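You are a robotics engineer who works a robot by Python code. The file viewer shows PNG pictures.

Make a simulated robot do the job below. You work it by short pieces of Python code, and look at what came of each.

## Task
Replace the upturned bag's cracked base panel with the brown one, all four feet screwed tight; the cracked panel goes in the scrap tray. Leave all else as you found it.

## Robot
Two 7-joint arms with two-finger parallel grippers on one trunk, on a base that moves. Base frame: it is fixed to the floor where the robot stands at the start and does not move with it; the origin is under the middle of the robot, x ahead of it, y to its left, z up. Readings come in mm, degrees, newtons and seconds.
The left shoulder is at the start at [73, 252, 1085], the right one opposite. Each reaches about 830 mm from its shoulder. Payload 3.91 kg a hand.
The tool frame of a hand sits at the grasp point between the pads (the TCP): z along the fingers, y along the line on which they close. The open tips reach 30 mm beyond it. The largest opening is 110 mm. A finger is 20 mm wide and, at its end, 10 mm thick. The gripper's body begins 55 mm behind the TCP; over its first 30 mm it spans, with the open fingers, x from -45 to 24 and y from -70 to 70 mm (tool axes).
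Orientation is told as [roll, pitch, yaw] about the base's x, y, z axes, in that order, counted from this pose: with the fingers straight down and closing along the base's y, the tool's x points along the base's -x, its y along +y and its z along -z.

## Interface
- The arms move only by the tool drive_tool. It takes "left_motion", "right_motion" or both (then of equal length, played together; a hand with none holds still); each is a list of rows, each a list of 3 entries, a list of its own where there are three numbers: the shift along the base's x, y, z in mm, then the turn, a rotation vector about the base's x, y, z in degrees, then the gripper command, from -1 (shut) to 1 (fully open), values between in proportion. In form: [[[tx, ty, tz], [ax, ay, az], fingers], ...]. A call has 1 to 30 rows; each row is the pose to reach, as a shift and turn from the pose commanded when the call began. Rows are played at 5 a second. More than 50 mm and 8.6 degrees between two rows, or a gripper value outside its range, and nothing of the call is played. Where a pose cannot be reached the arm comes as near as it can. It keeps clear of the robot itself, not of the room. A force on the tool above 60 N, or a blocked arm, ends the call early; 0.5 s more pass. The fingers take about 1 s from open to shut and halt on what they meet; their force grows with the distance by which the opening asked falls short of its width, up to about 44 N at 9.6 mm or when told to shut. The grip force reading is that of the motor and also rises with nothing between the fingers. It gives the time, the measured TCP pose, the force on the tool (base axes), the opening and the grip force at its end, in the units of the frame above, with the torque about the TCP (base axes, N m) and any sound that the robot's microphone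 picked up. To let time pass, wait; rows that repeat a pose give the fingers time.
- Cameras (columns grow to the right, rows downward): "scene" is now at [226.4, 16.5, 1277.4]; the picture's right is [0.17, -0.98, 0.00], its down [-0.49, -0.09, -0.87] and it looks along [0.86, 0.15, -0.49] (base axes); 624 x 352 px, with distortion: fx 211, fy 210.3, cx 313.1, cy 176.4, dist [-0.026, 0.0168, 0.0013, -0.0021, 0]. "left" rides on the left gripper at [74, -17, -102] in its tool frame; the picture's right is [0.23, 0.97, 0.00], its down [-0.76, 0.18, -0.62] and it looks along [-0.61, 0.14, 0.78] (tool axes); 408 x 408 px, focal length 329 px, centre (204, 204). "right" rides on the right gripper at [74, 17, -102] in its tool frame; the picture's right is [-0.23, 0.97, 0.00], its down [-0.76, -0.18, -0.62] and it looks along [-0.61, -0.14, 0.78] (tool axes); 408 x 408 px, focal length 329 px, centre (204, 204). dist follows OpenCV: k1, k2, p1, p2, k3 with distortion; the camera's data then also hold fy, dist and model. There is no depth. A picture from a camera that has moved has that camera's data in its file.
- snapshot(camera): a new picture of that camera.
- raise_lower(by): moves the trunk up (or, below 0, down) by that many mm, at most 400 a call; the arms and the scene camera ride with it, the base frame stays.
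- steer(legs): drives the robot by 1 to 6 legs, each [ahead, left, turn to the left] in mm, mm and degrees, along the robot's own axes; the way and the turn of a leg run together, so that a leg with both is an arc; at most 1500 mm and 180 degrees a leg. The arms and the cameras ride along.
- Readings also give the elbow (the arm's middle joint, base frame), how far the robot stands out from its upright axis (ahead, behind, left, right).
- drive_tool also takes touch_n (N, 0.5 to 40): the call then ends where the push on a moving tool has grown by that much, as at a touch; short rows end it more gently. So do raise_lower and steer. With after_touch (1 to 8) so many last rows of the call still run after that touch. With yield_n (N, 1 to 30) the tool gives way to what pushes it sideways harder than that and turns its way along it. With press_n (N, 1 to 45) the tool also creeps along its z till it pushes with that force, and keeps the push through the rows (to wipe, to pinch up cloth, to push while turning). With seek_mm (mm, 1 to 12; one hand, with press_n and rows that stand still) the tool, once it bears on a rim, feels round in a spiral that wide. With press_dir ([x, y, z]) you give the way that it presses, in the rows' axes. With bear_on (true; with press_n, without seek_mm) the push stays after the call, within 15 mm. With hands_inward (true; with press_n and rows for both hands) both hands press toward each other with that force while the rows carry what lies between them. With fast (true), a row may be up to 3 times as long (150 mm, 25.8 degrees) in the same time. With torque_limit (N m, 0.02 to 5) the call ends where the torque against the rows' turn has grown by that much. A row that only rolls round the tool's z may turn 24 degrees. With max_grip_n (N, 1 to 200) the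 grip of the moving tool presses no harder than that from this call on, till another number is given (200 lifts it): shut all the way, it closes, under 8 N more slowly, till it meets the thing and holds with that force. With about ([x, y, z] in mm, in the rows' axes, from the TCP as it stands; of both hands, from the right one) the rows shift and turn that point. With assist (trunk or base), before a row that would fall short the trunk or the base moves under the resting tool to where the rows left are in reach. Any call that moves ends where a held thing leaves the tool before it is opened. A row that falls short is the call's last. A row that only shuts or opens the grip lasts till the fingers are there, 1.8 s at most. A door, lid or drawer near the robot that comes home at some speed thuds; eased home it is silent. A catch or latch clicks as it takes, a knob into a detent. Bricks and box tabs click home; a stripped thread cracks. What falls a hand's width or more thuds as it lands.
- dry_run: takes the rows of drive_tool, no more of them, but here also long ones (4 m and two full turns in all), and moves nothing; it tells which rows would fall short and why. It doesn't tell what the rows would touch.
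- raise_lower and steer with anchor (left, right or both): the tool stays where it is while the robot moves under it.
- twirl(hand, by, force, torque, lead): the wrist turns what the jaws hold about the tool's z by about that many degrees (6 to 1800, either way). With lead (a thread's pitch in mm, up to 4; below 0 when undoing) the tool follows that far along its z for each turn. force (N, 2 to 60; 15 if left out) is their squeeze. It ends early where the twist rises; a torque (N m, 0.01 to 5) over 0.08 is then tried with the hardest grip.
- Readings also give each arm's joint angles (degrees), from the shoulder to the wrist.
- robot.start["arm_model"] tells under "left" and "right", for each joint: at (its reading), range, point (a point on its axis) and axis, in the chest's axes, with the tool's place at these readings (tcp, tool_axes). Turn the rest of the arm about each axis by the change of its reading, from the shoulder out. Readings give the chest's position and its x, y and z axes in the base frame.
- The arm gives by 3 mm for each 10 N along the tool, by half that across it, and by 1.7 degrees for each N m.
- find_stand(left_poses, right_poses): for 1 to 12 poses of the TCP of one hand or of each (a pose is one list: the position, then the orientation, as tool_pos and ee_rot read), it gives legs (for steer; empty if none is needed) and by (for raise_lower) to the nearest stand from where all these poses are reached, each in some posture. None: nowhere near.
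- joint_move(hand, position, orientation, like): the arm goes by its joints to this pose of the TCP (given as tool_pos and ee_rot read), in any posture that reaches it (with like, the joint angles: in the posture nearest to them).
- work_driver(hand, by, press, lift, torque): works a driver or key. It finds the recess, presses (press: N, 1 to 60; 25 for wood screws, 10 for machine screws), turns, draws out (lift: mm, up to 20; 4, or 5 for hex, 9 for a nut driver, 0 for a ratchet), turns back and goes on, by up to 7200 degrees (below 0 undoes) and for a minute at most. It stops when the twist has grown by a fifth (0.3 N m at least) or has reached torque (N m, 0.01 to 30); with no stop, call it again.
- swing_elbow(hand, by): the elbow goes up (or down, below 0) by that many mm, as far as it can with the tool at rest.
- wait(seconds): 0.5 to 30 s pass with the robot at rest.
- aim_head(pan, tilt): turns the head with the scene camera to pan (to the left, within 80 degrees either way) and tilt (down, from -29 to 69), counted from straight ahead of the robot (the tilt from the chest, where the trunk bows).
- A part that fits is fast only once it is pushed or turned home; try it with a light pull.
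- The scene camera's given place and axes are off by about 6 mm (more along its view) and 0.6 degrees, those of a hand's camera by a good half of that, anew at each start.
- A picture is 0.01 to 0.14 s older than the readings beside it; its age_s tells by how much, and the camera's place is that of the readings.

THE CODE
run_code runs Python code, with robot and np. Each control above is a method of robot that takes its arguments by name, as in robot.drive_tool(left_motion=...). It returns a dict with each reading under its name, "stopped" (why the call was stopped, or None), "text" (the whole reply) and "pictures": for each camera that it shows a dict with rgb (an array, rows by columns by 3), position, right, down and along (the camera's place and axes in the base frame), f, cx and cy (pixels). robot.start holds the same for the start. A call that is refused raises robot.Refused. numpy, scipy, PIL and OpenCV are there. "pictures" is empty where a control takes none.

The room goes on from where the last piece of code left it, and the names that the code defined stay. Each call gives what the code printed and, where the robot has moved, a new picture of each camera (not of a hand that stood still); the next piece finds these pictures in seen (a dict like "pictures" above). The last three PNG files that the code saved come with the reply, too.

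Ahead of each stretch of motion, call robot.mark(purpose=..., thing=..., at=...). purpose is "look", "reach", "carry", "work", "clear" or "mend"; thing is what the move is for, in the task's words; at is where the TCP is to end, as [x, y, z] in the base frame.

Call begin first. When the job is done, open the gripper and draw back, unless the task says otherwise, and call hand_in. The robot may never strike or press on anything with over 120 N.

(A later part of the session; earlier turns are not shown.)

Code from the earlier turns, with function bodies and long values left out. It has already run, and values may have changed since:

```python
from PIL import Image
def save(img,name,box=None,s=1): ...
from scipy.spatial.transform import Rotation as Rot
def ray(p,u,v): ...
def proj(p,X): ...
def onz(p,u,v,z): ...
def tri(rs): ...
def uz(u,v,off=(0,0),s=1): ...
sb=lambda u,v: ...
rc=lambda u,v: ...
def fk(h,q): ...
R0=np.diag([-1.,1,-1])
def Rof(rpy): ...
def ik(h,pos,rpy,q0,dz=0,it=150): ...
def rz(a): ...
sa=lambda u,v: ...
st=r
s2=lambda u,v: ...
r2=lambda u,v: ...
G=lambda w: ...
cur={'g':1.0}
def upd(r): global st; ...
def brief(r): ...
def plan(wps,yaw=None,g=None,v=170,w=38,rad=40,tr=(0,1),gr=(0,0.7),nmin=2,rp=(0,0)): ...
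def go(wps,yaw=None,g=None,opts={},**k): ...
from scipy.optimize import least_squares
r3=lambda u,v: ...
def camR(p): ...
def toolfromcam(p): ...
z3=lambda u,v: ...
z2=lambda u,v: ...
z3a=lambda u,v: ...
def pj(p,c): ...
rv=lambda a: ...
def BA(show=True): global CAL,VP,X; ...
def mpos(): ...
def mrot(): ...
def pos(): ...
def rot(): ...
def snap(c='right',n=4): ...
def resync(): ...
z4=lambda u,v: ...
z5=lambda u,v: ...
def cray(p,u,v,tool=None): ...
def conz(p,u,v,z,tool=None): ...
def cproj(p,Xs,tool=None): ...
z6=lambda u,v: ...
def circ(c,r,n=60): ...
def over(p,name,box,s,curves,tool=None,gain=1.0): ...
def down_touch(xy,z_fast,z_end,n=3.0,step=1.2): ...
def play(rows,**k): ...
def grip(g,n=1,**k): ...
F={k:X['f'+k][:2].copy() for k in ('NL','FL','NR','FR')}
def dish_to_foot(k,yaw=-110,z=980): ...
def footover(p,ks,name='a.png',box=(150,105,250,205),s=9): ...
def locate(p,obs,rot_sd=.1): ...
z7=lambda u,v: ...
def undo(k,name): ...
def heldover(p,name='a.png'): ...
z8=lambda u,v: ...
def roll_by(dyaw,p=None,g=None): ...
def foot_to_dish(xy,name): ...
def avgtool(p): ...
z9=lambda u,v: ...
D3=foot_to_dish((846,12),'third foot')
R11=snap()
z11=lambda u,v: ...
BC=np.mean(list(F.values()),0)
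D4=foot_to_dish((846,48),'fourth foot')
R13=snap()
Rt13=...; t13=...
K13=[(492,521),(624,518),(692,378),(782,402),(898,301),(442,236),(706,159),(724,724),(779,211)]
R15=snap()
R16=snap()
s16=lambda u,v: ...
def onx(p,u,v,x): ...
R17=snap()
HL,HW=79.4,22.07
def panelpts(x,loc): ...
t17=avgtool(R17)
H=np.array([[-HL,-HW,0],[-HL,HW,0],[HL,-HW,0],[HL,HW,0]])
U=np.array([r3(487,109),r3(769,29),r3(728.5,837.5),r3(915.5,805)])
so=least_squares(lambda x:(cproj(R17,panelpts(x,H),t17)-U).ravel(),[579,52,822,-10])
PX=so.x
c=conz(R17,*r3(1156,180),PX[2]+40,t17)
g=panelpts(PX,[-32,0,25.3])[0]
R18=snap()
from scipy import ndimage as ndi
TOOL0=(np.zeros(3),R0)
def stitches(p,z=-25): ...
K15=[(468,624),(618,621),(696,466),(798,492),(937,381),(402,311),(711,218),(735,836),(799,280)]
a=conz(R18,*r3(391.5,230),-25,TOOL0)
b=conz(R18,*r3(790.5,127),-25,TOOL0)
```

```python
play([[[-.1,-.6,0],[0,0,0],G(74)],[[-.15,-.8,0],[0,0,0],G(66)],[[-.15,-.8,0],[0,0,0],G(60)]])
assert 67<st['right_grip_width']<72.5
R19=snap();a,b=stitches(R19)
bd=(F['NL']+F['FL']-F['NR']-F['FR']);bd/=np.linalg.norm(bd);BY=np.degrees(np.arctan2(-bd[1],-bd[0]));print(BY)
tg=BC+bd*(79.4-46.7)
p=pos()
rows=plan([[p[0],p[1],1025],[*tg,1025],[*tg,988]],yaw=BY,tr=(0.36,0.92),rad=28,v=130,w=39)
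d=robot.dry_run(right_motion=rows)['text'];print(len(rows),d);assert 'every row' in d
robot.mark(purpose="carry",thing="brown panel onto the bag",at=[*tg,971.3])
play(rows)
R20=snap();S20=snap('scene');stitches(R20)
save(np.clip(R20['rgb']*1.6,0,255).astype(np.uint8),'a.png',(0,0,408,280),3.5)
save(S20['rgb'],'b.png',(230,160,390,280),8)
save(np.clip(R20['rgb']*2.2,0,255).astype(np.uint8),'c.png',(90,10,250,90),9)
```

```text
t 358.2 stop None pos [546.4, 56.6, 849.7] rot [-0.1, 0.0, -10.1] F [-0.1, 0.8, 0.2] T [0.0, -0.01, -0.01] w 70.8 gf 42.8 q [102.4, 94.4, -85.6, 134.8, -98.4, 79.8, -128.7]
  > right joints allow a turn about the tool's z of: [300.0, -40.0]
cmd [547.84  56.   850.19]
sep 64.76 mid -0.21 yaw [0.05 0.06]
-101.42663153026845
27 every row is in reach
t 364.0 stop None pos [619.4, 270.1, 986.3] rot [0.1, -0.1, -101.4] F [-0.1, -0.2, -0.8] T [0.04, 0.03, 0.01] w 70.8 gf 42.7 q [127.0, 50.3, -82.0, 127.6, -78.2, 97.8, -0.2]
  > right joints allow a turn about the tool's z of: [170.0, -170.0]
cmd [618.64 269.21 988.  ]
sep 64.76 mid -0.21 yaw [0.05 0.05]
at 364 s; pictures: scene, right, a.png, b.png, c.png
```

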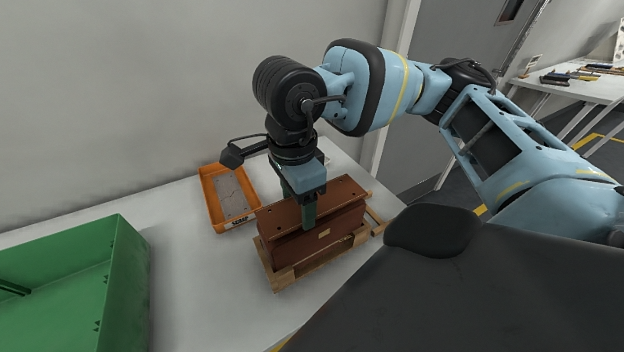

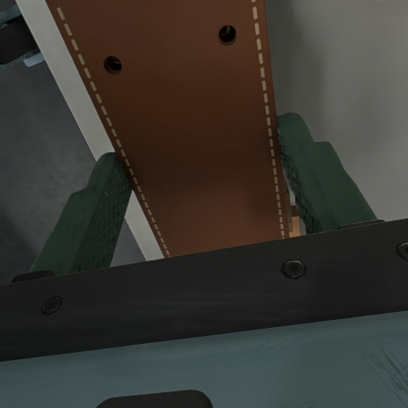

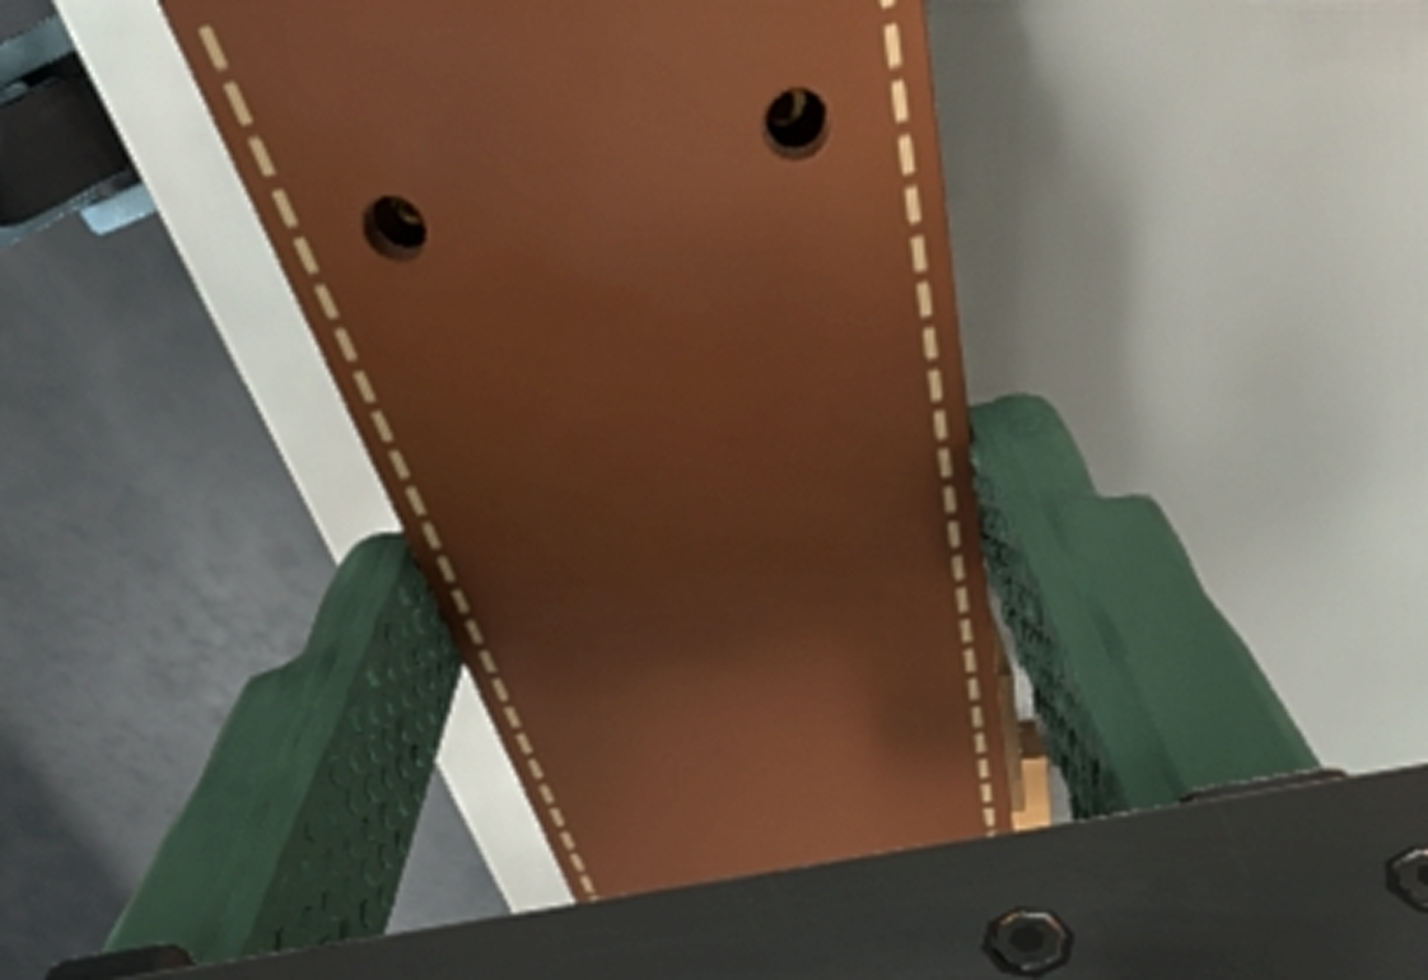

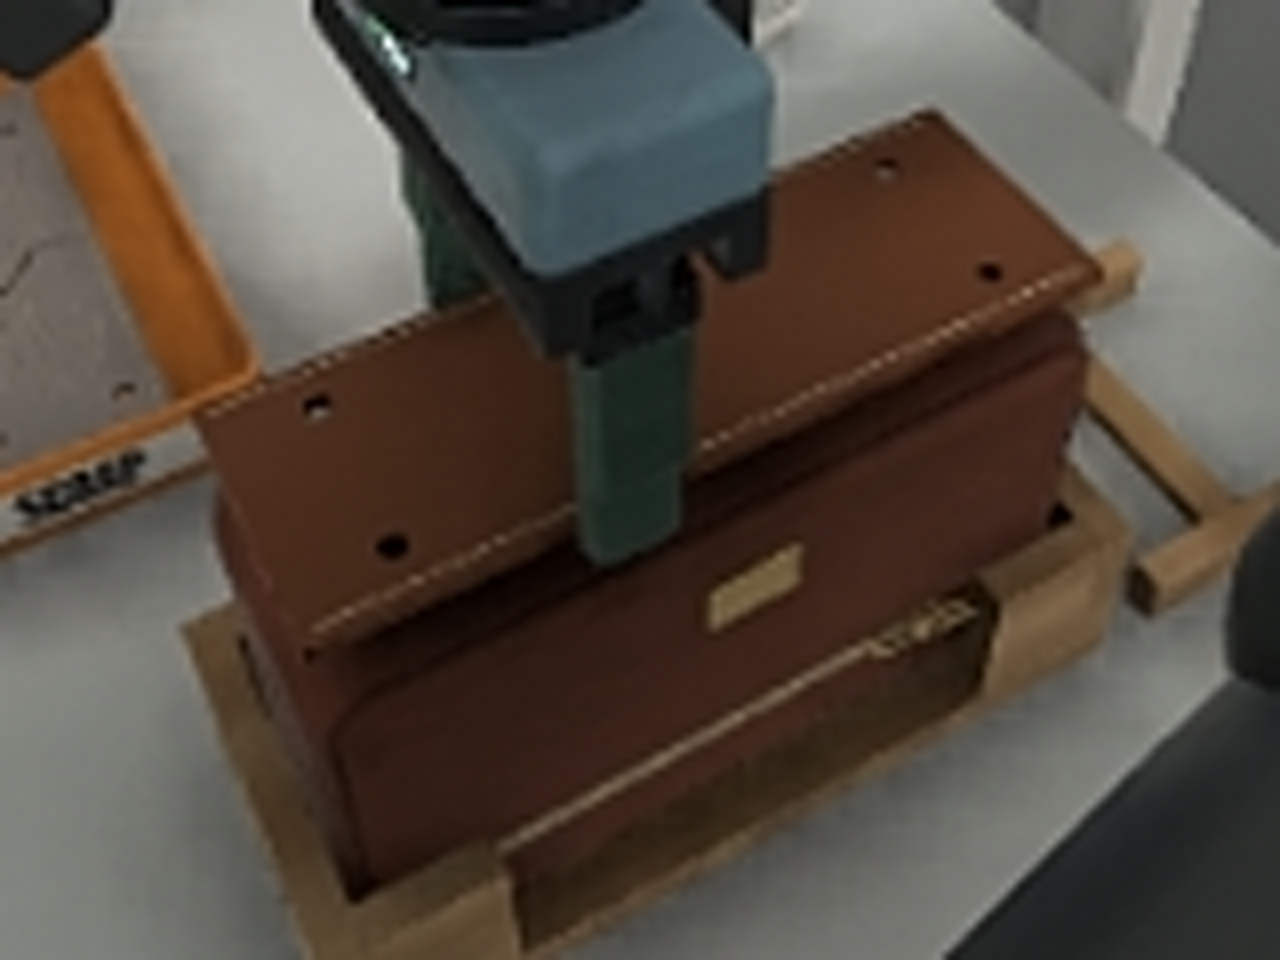

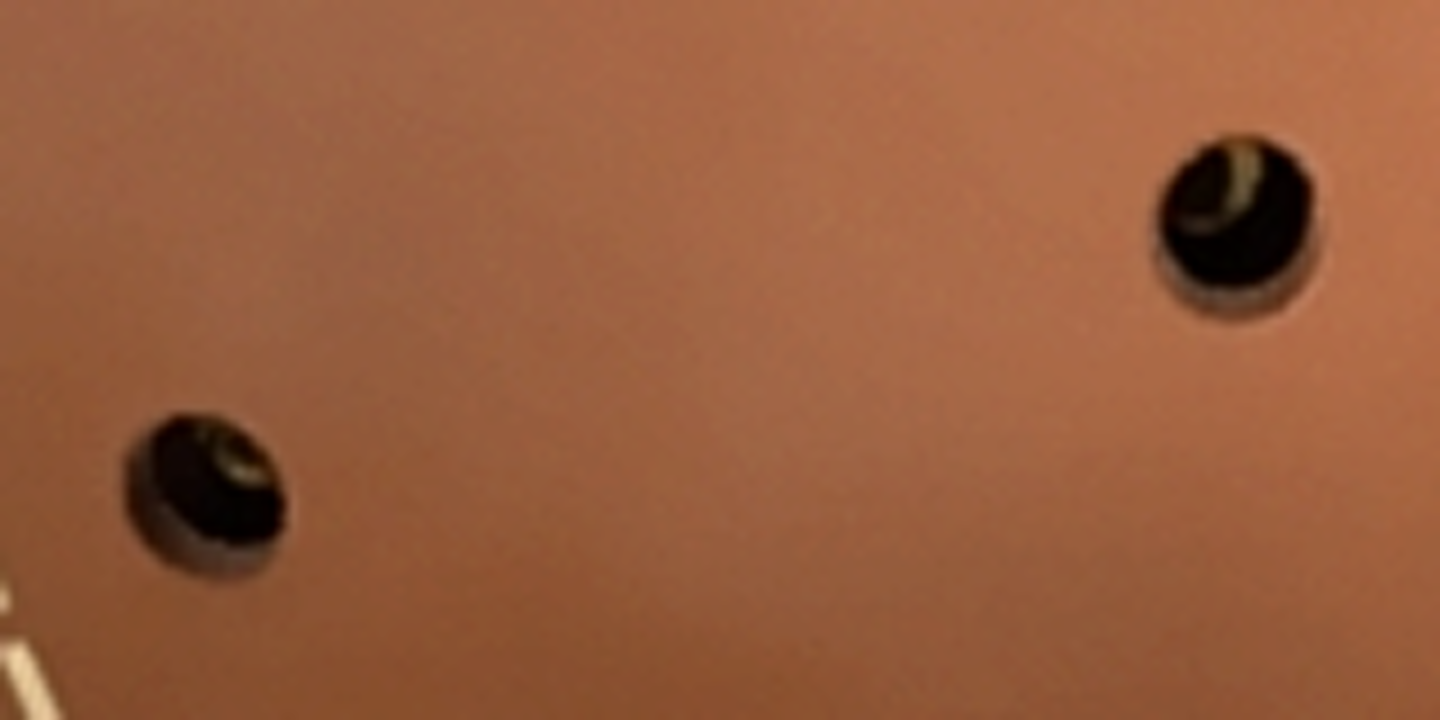

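```python
z20=lambda u,v:uz(u,v,(90,10),9)
t20=avgtool(R20);print(Rot.from_matrix(t20[1]@R0).as_euler('xyz',degrees=True),Rot.from_matrix(toolfromcam(R20)[1]@R0).as_euler('xyz',degrees=True))
h1=conz(R20,*z20(207,497),-25,TOOL0);h2=conz(R20,*z20(1237,228),-25,TOOL0);print(h1,h2,np.linalg.norm(h1-h2))
dz=950.7-t20[0][2]
cs=[]
for h in (h1,h2): cs+=[circ(h,3.55,30),circ([h[0],h[1],dz],1.35,20),circ([h[0],h[1],dz-2],2.9,30),circ(h-[0,0,6],3.55,20)]
over(R20,'a.png',(95,48,131,84),20,cs,TOOL0,3);over(R20,'b.png',(209,16,245,52),20,cs,TOOL0,3)
im=np.hstack([np.array(Image.open('a.png')),np.array(Image.open('b.png'))]);Image.fromarray(im).save('a.png')
over(R11,'b.png',(262,72,298,108),20,[circ([*F['FR'],946.4],3.55,30),circ([*F['FR'],950.7],1.35,20),circ([*F['FR'],948.7],2.9,30)],avgtool(R11),2)
print('old panel yaw', Rot.from_matrix(avgtool(R15)[1]@R0).as_euler('xyz',degrees=True));stitches(R13,-53.6);print(Rot.from_matrix(avgtool(R13)[1]@R0).as_euler('xyz',degrees=True))
```

```text
cmd [618.64 269.21 988.  ] read [619.4 270.1 986.3] cam [619.74 269.32 987.56]
[   0.08   -0.01 -101.42] [   0.14    0.08 -101.43]
[-46.8  -22.02 -25.  ] [-46.86  21.63 -25.  ] 43.65823265594472
cmd [575.13 163.81 981.  ] read [574.6 161.8 979.9] cam [574.15 160.23 980.16]
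cmd [612.16 237.16 971.3 ] read [611.5 239.  971.5] cam [611.43 238.03 972.45]
old panel yaw [  -0.02   -0.16 -101.59]
sep 64.63 mid -1.33 yaw [0.2 0.3]
cmd [ 612.16  237.16 1000.  ] read [613.  238.6 999.3] cam [ 614.17  237.34 1001.63]
[  -0.06    0.2  -101.38]
at 364 s; pictures: a.png, b.png
```

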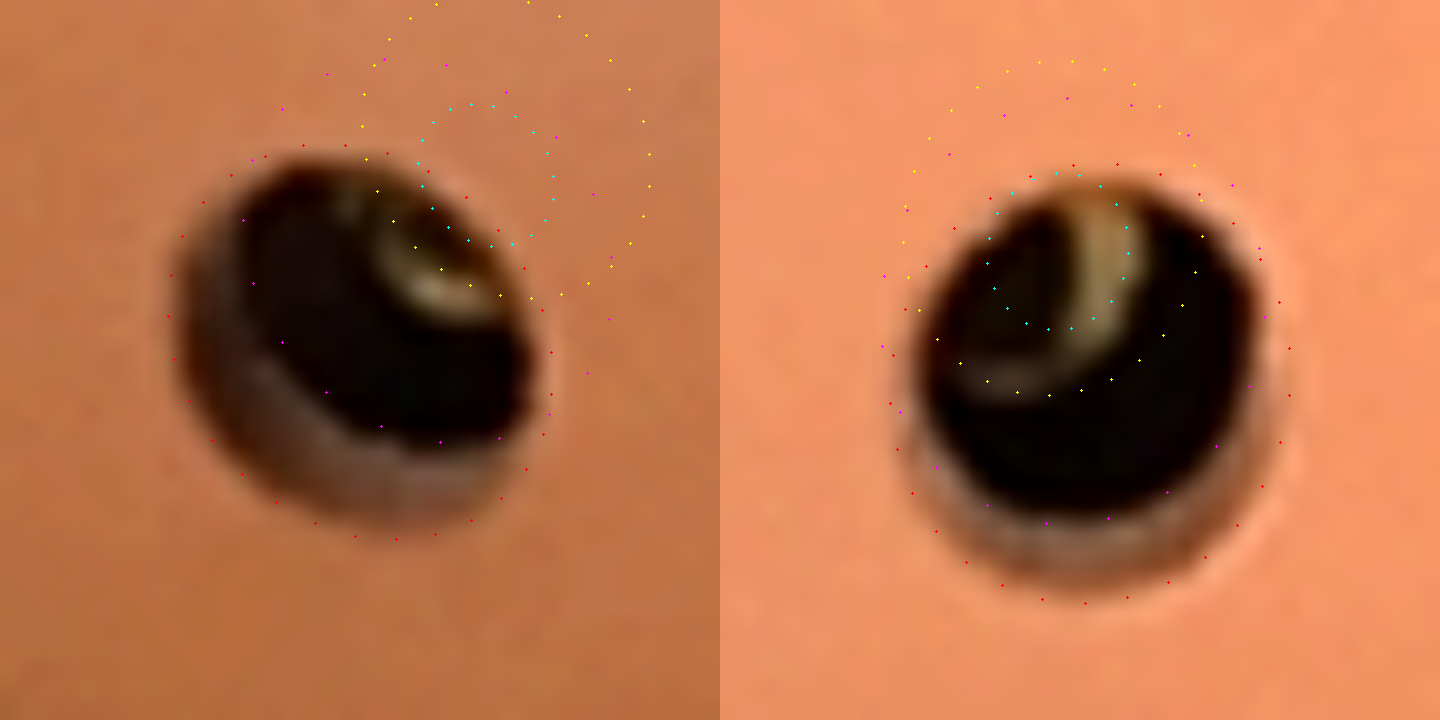

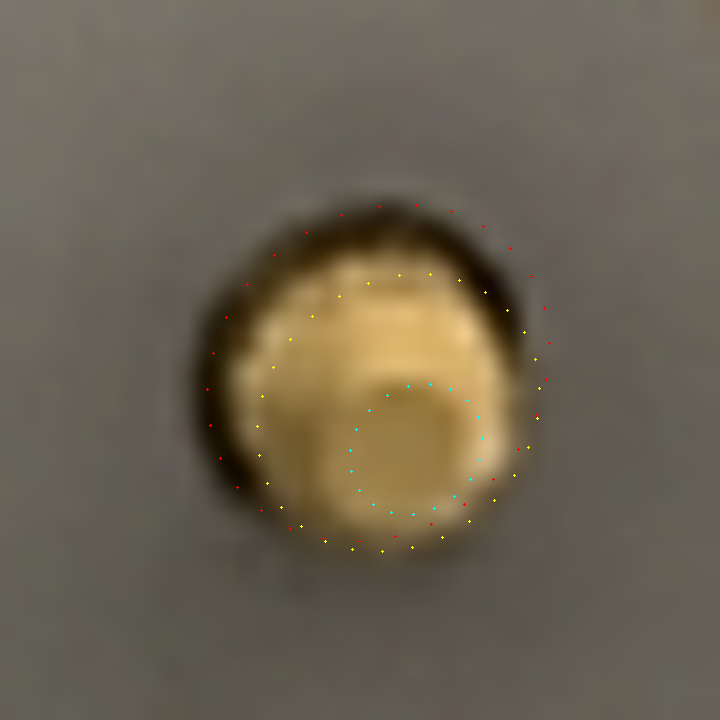

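```python
cur['p']=np.array([619.5,269.5,987.3])
p=pos();d=np.array([-0.9,-0.3])
rows=[[[d[0],d[1],-z],[0,0,0],cur['g']] for z in [2,4]+list(np.arange(5,20.1,1.0))]
r=play(rows,touch_n=5)
R21=snap();S21=snap('scene');stitches(R21)
save(S21['rgb'],'b.png',(230,160,390,280),8)
save(np.clip(R21['rgb']*2.2,0,255).astype(np.uint8),'c.png',(90,10,250,90),9)
```

```text
t 368.1 stop stopped in row 18 (right hand): the force on the tool changed by as much as was asked; the commanded pose now lies on the row's line, as far along as the tool got pos [617.4, 269.0, 971.0] rot [0.1, -0.2, -101.4] F [-0.6, -0.3, 0.8] T [-0.04, 0.02, 0.0] w 70.8 gf 42.3 q [125.0, 50.7, -82.9, 128.4, -80.7, 96.7, -0.2]
  > right joints allow a turn about the tool's z of: [170.0, -170.0]
  > stopped in row 18 (right hand): the force on the tool changed by as much as was asked; the commanded pose now lies on the row's line, as far along as the tool got
resync [618.17 268.59 971.55] [   0.08   -0.06 -101.36]
cmd [618.6  269.2  971.55]
sep 64.76 mid -0.21 yaw [0.05 0.05]
at 368 s; pictures: scene, right, b.png, c.png
```

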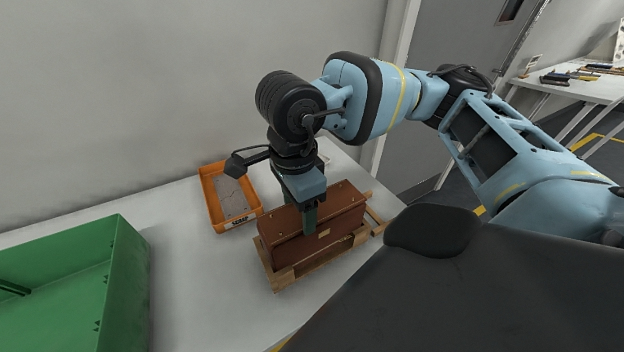

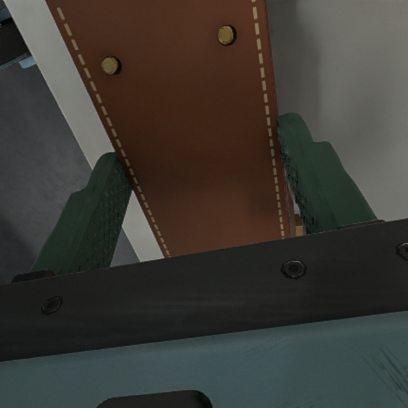

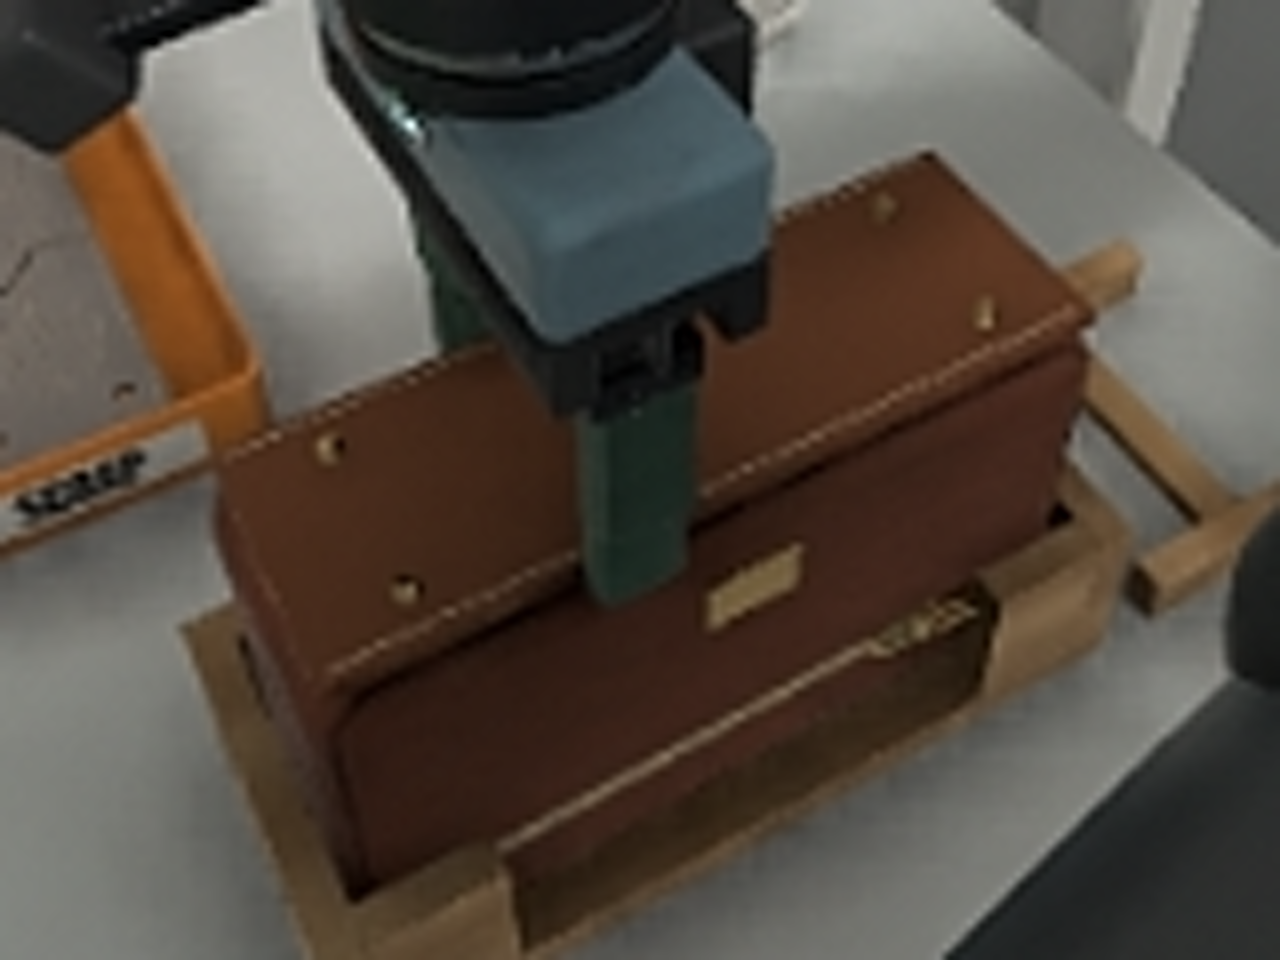

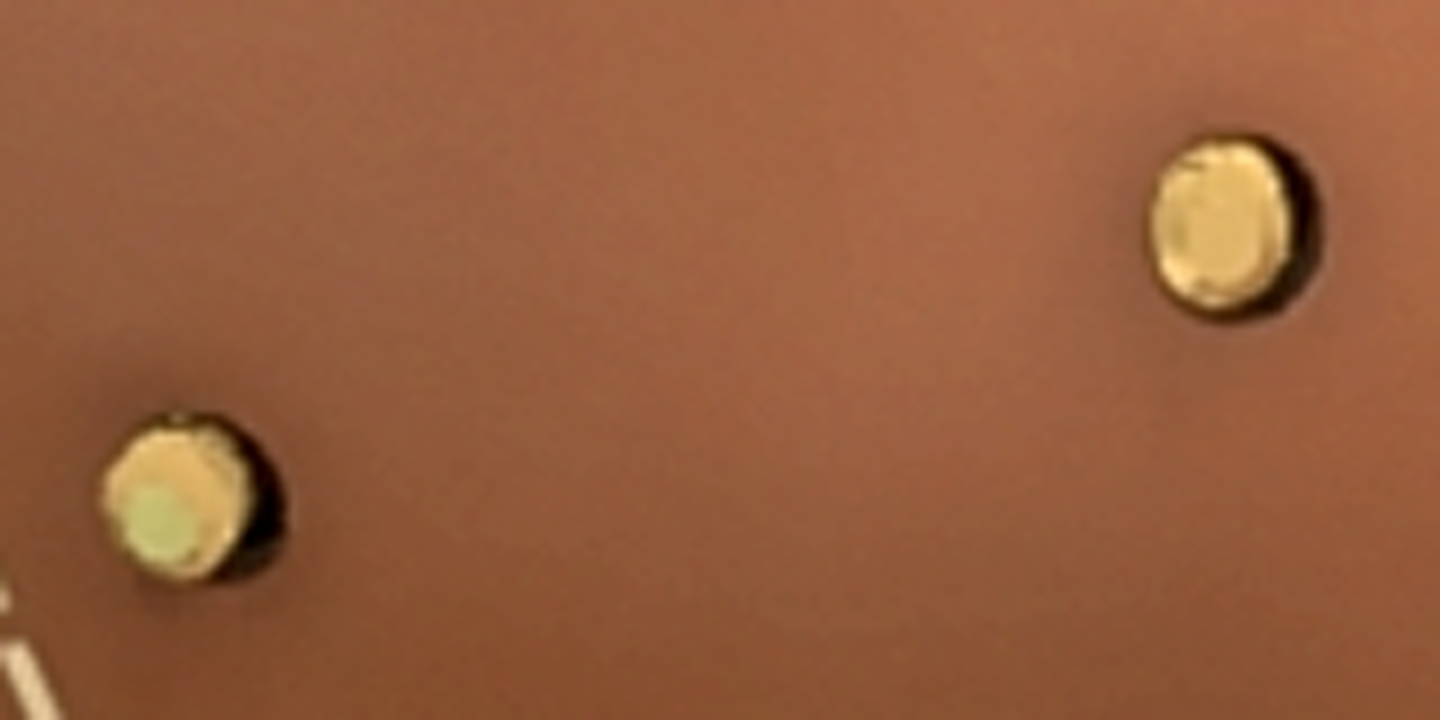

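```python
robot.mark(purpose="clear",thing="brown panel",at=[618.6,269.2,1020])
grip(G(80))
def bag_to_dish(xy,name,z=839):
    p=pos();xy=np.array(xy,float);mid=p[:2]*.5+xy*.5
    rows=plan([[p[0],p[1],1028],[*mid,1012],[*xy,900],[*xy,z]],yaw=-90,g=G(26),gr=(0.15,0.7),tr=(0.1,0.8),rad=28,v=180,w=40)
    d=robot.dry_run(right_motion=rows)['text'];print(len(rows),d);assert 'every row' in d
    robot.mark(purpose="reach",thing=name,at=[*xy,836])
    r=play(rows);return snap()
t4=avgtool(D4);t3=avgtool(D3)
d2=lambda u,v:uz(u,v,(0,0),2)
print(conz(D4,*d2(562,285),815.7,t4),conz(D4,*d2(573,414),815.7,t4),conz(D3,*d2(548,117),815.7,t3),conz(D3,*d2(564,292),815.7,t3),t4[0],t3[0])
E1=bag_to_dish((845.4,47.8),'foot in the dish')
def dishover(p,name='a.png',z=804.6):
    t=avgtool(p);c=t[0]
    over(p,name,(140,100,260,210),8,[circ([c[0],c[1],z],9),circ([c[0],c[1],z+11],7.7)],t,1.3);return t
te=dishover(E1)
```

```text
t 368.6 stop None pos [617.4, 269.0, 971.0] rot [0.1, -0.2, -101.4] F [0.6, -0.4, -0.7] T [0.01, 0.0, 0.0] w 79.7 gf 0.0 q [125.0, 50.7, -82.9, 128.4, -80.6, 96.7, -0.2]
  > right_mean force: [0.02, -0.04, 0.09]
  > right joints allow a turn about the tool's z of: [170.0, -170.0]
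cmd [618.6  269.2  971.55]
cmd [846.    48.   836.33] read [844.9  48.2 835.8] cam [845.24  47.89 836.86]
cmd [846.    12.   835.94] read [844.6  12.3 834.6] cam [845.81  12.28 837.29]
[881.12  50.42 815.7 ] [880.68  14.62 815.7 ] [881.57  48.96 815.7 ] [881.38  13.11 815.7 ] [845.38  48.03 836.33] [845.47  12.19 835.94]
16 every row is in reach
t 372.2 stop None pos [842.8, 47.9, 838.6] rot [0.2, -0.2, -90.2] F [0.2, 0.5, 0.9] T [0.0, 0.0, 0.04] w 26.4 gf 0.0 q [111.6, 47.3, -87.5, 63.7, -93.8, 84.1, -73.4]
  > right joints allow a turn about the tool's z of: [240.0, -90.0]
cmd [845.4  47.8 839. ]
cmd [845.4  47.8 839. ] read [842.8  47.9 838.6] cam [843.62  47.47 839.74]
at 372 s; pictures: scene, right, a.png
```

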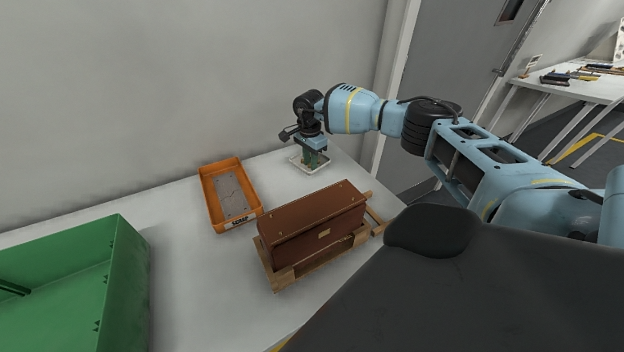

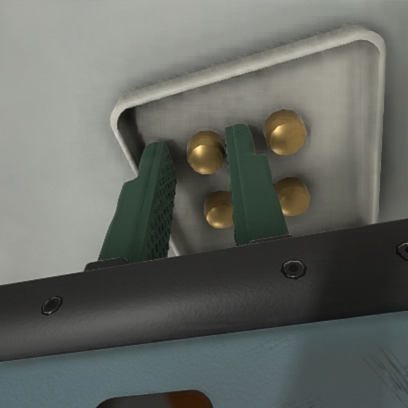

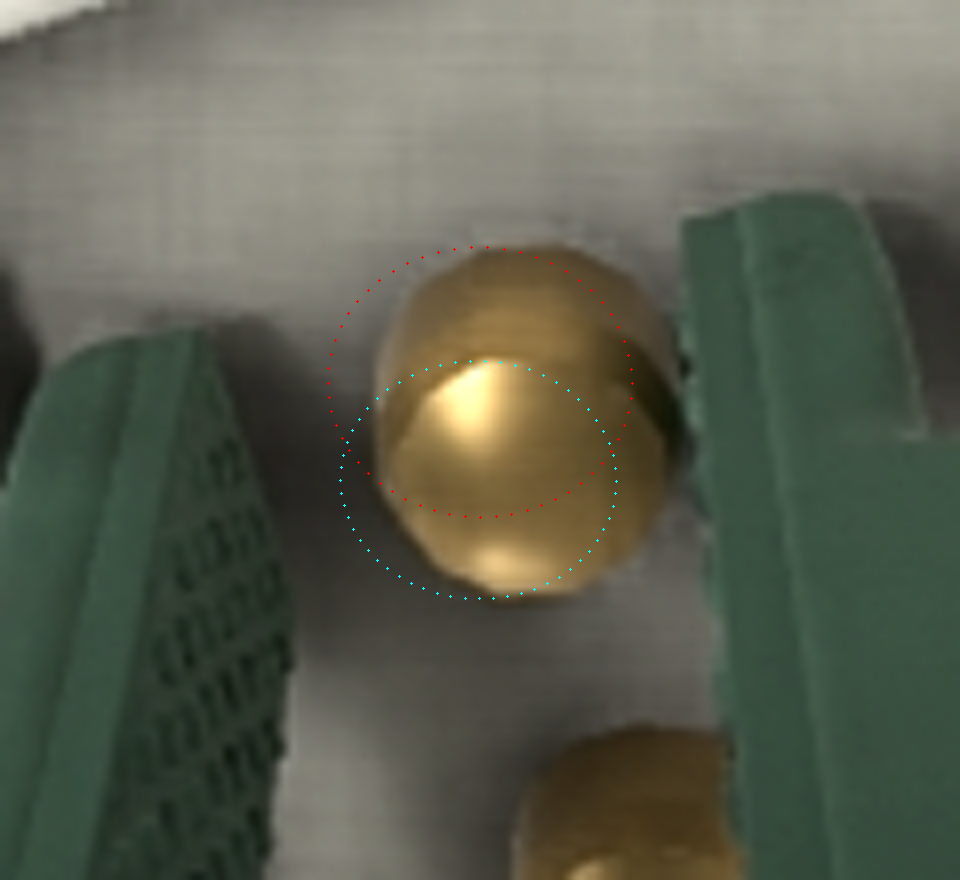

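```python
def pick(p,te,uv,zf=804.7):
    f=conz(p,*uv,zf+11,te);print('foot',f,f-te[0]);assert np.linalg.norm((f-te[0])[:2])<4.5
    cur['p']=te[0].copy();d=np.r_[f[:2],zf+31.4]-pos()
    r=play([[(d*.7).tolist(),[0,0,0],G(26)],[d.tolist(),[0,0,0],G(23)],[d.tolist(),[0,0,0],G(19)],[d.tolist(),[0,0,0],-1.0]])
    assert 15.5<r['right_grip_width']<18.5
def carry_foot(k,yaw,name,z=1008):
    p=pos();f=F[k];mid=p[:2]*.45+f*.55
    rows=plan([[p[0],p[1],890],[*mid,1018],[*f,1035],[*f,z]],yaw=yaw,tr=(0.25,0.92),rad=30,v=180)
    d=robot.dry_run(right_motion=rows)['text'];print(len(rows),d);assert 'every row' in d
    robot.mark(purpose="carry",thing=name,at=[*f,981])
    play(rows);return snap()
ze=lambda u,v:uz(u,v,(140,100),8)
pick(E1,te,ze(526,481))
H1=carry_foot('NL',-12,'foot onto the near left stud')
def studover(p,name='a.png'):
    t=avgtool(p);c=t[0]
    over(p,name,(150,85,250,190),9,[circ([0,0,31.4],9)@t[1].T+c,circ([0,0,20.4],7.7)@t[1].T+c,circ([c[0],c[1],946.4],3.55,24),circ([c[0],c[1],950.7],1.35,14)],t,1.7);return t
th=studover(H1)
```

```text
foot [846.59  47.31 815.7 ] [  2.65  -0.41 -23.41]
t 373.4 stop None pos [846.0, 48.7, 836.7] rot [0.1, -0.2, -90.2] F [-1.1, -0.8, 0.2] T [0.02, 0.01, 0.01] w 16.9 gf 44.0 q [111.5, 46.4, -87.4, 62.1, -93.8, 84.0, -74.2]
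  > right_mean force: [0.02, -0.17, -0.12]
  > right joints allow a turn about the tool's z of: [240.0, -90.0]
cmd [846.59  47.31 836.1 ]
20 every row is in reach
t 377.9 stop None pos [606.5, 320.1, 1008.2] rot [0.3, -0.2, -11.9] F [0.1, 0.7, -0.8] T [-0.04, 0.02, -0.02] w 16.9 gf 44.1 q [126.4, 40.8, -77.0, 126.3, -75.8, 100.7, -80.6]
  > right joints allow a turn about the tool's z of: [260.0, -90.0]
cmd [ 606.3   319.55 1008.  ]
cmd [ 606.3   319.55 1008.  ] read [ 606.5  320.1 1008.2] cam [ 607.08  320.2  1009.86]
at 378 s; pictures: scene, right, a.png
```

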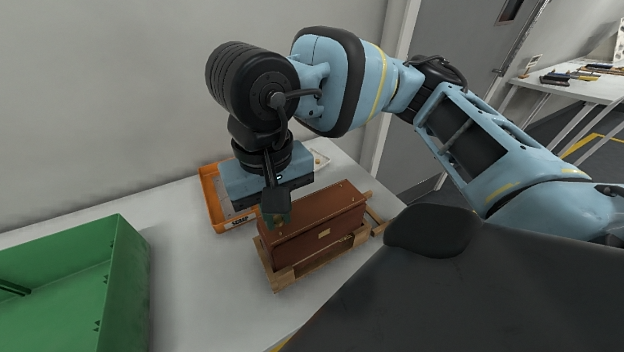

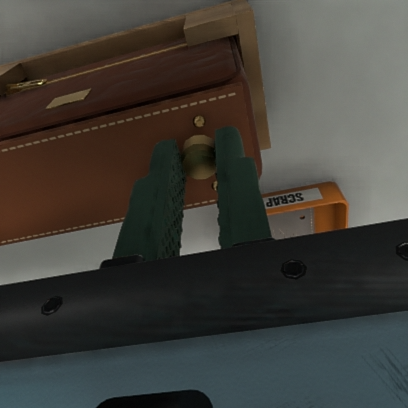

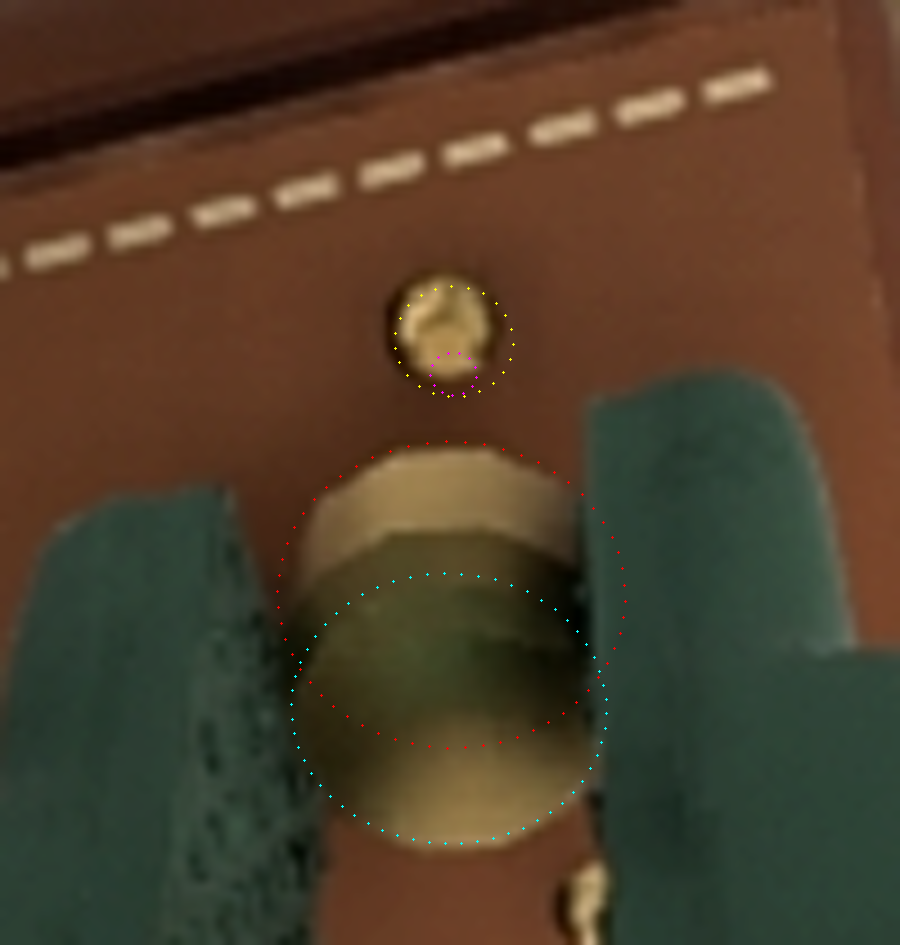

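```python
zs=lambda u,v:uz(u,v,(150,85),9)
def seat(p,th,uv,footuv):
    Rm=Rot.from_matrix([toolfromcam(p)[1],Rof(p['tr'])]).mean().as_matrix();th=(th[0],Rm)
    s_=conz(p,*uv,950.7,th);fo=conz(p,*footuv,-20.4,TOOL0)
    yaw=Rot.from_matrix(Rm@R0).as_euler('xyz',degrees=True)[2]
    tg=s_[:2]-(rz(yaw)@fo)[:2]*.7;print('stud',s_,'foot off',fo,'shift',tg-th[0][:2]);assert np.linalg.norm(tg-th[0][:2])<4
    cur['p']=th[0].copy();cur['R']=Rot.from_matrix(Rm@R0)
    w=(Rot.from_euler('z',yaw,degrees=True)*rot().inv()).as_rotvec(degrees=True);d=tg-pos()[:2];z0=pos()[2]
    zz=list(np.linspace(z0,986,6)[1:])+list(np.arange(985,975.9,-.9))
    rows=[[[*(d*min(1,(i+1)/3)),z-z0],(w*min(1,(i+1)/3)).tolist(),-1.0] for i,z in enumerate(zz)]
    r=play(rows,touch_n=4);return snap()
H1b=seat(H1,th,zs(448,355),zs(449,713))
studover(H1b)
save(np.clip(H1b['rgb']*1.7,0,255).astype(np.uint8),'b.png',(0,0,408,280),3.5)
```

```text
stud [605.5  320.26 950.7 ] foot off [  0.04   0.01 -20.4 ] shift [-1.16  0.31]
t 380.8 stop stopped in row 12 (right hand): the force on the tool changed by as much as was asked; the commanded pose now lies on the row's line, as far along as the tool got pos [604.9, 320.2, 981.0] rot [-0.4, 0.1, -11.9] F [-0.2, 0.0, 1.0] T [-0.03, -0.06, -0.03] w 16.9 gf 43.8 q [123.4, 41.0, -78.8, 127.8, -79.5, 99.3, -80.1]
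  > right joints allow a turn about the tool's z of: [260.0, -90.0]
  > stopped in row 12 (right hand): the force on the tool changed by as much as was asked; the commanded pose now lies on the row's line, as far along as the tool got
resync [605.25 319.72 982.42] [ -0.38   0.12 -11.94]
cmd [605.47 320.26 982.42]
cmd [605.47 320.26 982.42] read [604.9 320.2 981. ] cam [605.6  319.24 983.84]
at 381 s; pictures: scene, right, a.png, b.png
```

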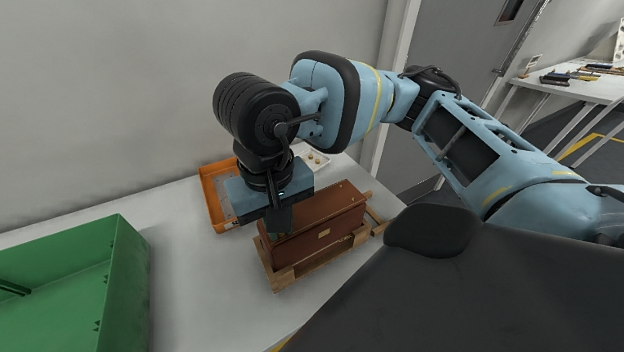

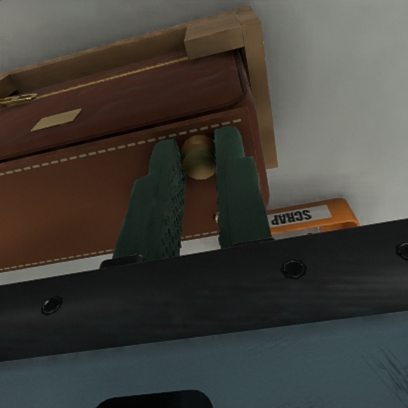

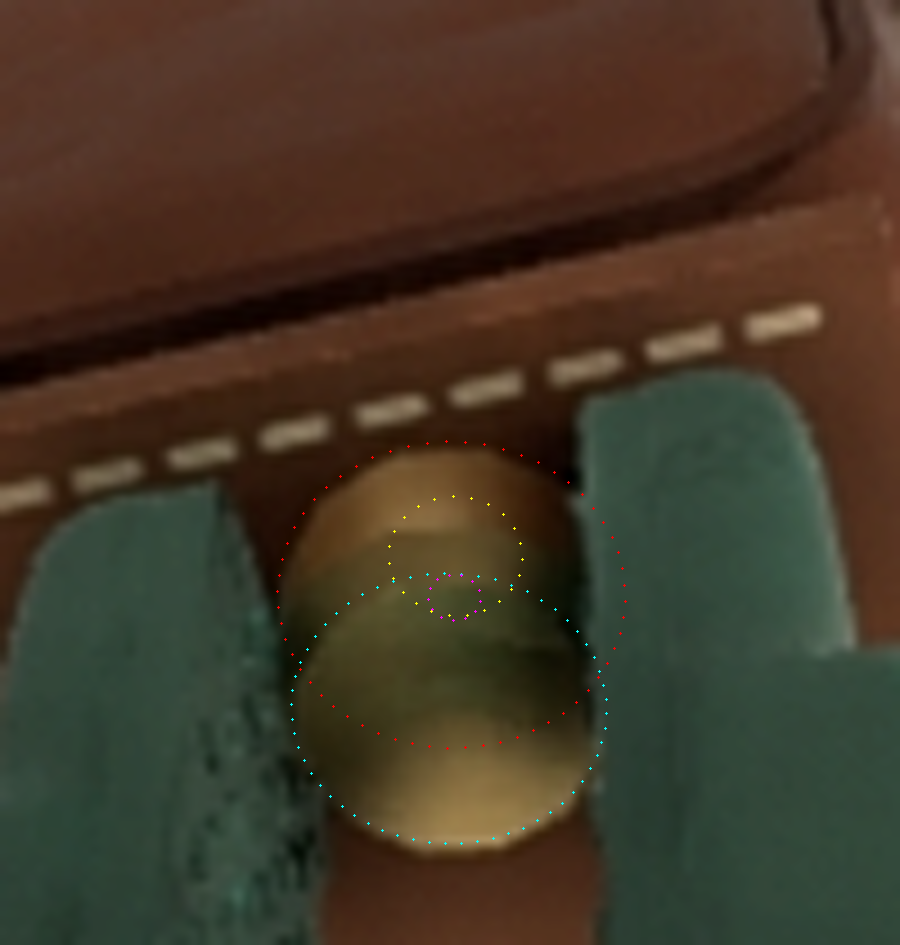

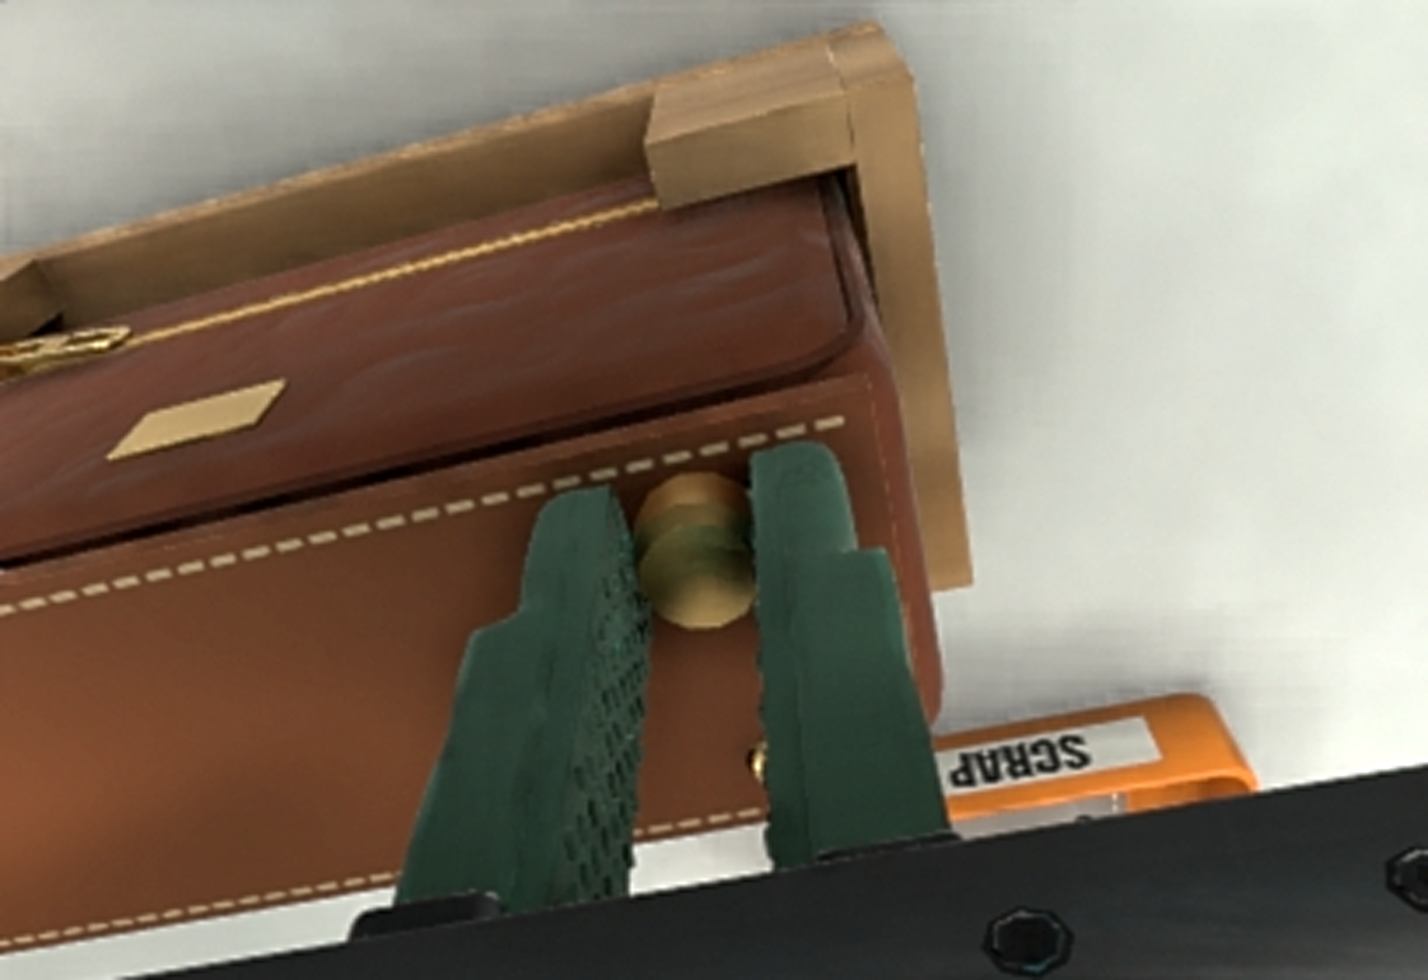

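```python
def blobs(p):
    a=p['rgb'].astype(float);g=a[:,:,1];bg=ndi.median_filter(g,9);d=g-bg
    m=(d>14)&(a[:,:,0]>a[:,:,1])&(ndi.median_filter(a[:,:,0],9)>1.35*bg)
    L,n=ndi.label(m);ar=ndi.sum(m,L,range(1,n+1));c=np.array(ndi.center_of_mass(np.clip(d,0,None),L,range(1,n+1)))[:,::-1]
    return c[(ar>4)&(ar<60)&(c.min(1)>8)&(c.max(1)<400)]
BN=np.array([bd[1],-bd[0]])
def stitchmap(p,t):
    U=blobs(p);P=np.array([conz(p,*u,946.4,t) for u in U]);k=(np.abs(np.abs((P[:,:2]-BC)@BN)-32.3)<2.5)&(np.abs((P[:,:2]-BC)@bd)<104)&(np.linalg.norm(P[:,:2]-t[0][:2],axis=1)<85)
    return P[k],U[k]
def reloc(pa,ta,pb):
    Pa,Ua=stitchmap(pa,ta);tb=avgtool(pb);Pb,Ub=stitchmap(pb,tb)
    D=np.linalg.norm(Pa[:,None]-Pb[None],axis=2);j=D.argmin(1);k=D.min(1)<2.2
    dd=Pa[k]-Pb[j[k]];kk=np.linalg.norm(dd-np.median(dd,0),axis=1)<.8
    return locate(pb,list(zip(Pa[k][kk],Ub[j[k]][kk])))
def mtool(p,t): return (t[0],Rot.from_matrix([toolfromcam(p)[1],Rof(p['tr'])]).mean().as_matrix())
tt=reloc(H1,mtool(H1,th),H1b);print('foot bottom',tt[0]+tt[1]@[0,0,31.4])
Pa,_=stitchmap(H1,mtool(H1,th));print(np.c_[(Pa[:,:2]-BC)@bd,(Pa[:,:2]-BC)@BN].T)
```

```text
cmd [605.47 320.26 982.42] read [604.9 320.2 981. ] cam [605.6  319.24 983.84]
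true [604.89 320.59 981.8 ] cmd [605.47 320.26 982.42] read [604.9 320.2 981. ] cam [605.6  319.24 983.84] res [-0.2 -0.1  0.   0.3  0.2 -0.1 -0.2 -0.   0.  -0.1 -0.1 -0.1 -0.4  0.2  0.6  0.3  0.1 -0.1  0.1 -0.  -0.  -0.1  0.  -0.1 -0.1 -0.  -0.1 -0.  -0.1  0.1  0.
 -0.   0.1  0.   0.   0.   0.   0.  -0.   0.1 -0.1  0.1  0.1  0.   0.1 -0.1 -0.1  0.1  0.2 -0.2]
foot bottom [604.81 320.46 950.4 ]
[[ 99.54  94.49  89.47  84.21  79.28  74.14  69.13  63.98  58.95  53.89  48.8   43.79  38.71  33.62  28.52  23.55  18.46  13.36   8.35   3.2   -1.92  74.35
   69.22  64.    59.11]
 [-32.99 -32.99 -32.97 -32.94 -32.97 -32.95 -32.93 -32.93 -32.93 -32.89 -32.92 -32.92 -32.9  -32.89 -32.88 -32.88 -32.85 -32.85 -32.85 -32.83 -32.84  31.72
   31.64  31.72  31.6 ]]
at 381 s; pictures: none, as the robot has not moved
```

```python
def start_thread(k,name,d=(0,0),ang=200):
    robot.mark(purpose="work",thing=name,at=[*F[k],978])
    rows=[[[d[0],d[1],0],[0,0,0],-1.0],[[d[0],d[1],0],[0,0,-8],-1.0]]+[[[d[0],d[1],0],[0,0,-a],-1.0] for a in np.linspace(8,ang,12)[1:]]
    return play(rows,press_n=5)
r=start_thread('NL','near left foot',(0.7,-0.2))
H1c=snap();tt=reloc(H1,mtool(H1,th),H1c);print('foot bottom',tt[0]+tt[1]@[0,0,31.4])
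r=play([[[0,0,z],[0,0,0],-1.0] for z in (1,2,2.6,3.2,3.2,3.2)])
H1d=snap();tt=reloc(H1,mtool(H1,th),H1d);print('foot bottom',tt[0]+tt[1]@[0,0,31.4])
```

```text
t 383.9 stop None pos [606.1, 318.7, 982.3] rot [-0.2, 0.1, 148.0] F [0.4, -3.1, 4.0] T [-0.01, -0.06, 0.0] w 16.9 gf 44.4 q [128.2, 41.8, -84.2, 127.8, -78.4, 94.9, 118.7]
  > right joints allow a turn about the tool's z of: [50.0, -290.0]
resync [607.43 318.91 982.04] [ -0.24   0.17 148.06]
cmd [607.43 318.91 982.04]
cmd [607.43 318.91 982.04] read [606.1 318.7 982.3] cam [608.76 319.12 981.78]
true [606.83 319.21 981.7 ] cmd [607.43 318.91 982.04] read [606.1 318.7 982.3] cam [608.76 319.12 981.78] res [ 0.2  0.5  0.3  0.3  0.3  0.3  0.2  0.3  0.2  0.2  0.1  0.1  0.1  0.  -0.2  0.  -0.1 -0.2 -0.2 -0.2 -0.4 -0.2 -0.1 -0.5 -0.2 -0.6]
foot bottom [606.99 319.33 950.3 ]
t 385.2 stop None pos [606.3, 318.6, 982.3] rot [-0.3, 0.0, 147.9] F [0.2, 0.5, -0.1] T [0.06, 0.02, -0.03] w 16.9 gf 43.6 q [128.2, 41.9, -84.1, 127.8, -78.4, 94.9, 118.7]
  > right_mean force: [-0.36, -0.04, 0.01]
  > right joints allow a turn about the tool's z of: [50.0, -290.0]
cmd [607.43 318.91 985.24]
cmd [607.43 318.91 985.24] read [606.3 318.6 982.3] cam [607.17 319.47 982.61]
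true [606.82 319.17 981.6 ] cmd [607.43 318.91 985.24] read [606.3 318.6 982.3] cam [607.17 319.47 982.61] res [ 0.2  0.6  0.3  0.4  0.3  0.3  0.2  0.3  0.1  0.2  0.   0.1  0.1  0.  -0.1  0.  -0.1 -0.1 -0.1 -0.2 -0.3 -0.3 -0.1 -0.5 -0.3 -0.5]
foot bottom [606.93 319.33 950.2 ]
at 385 s; pictures: scene, right
```

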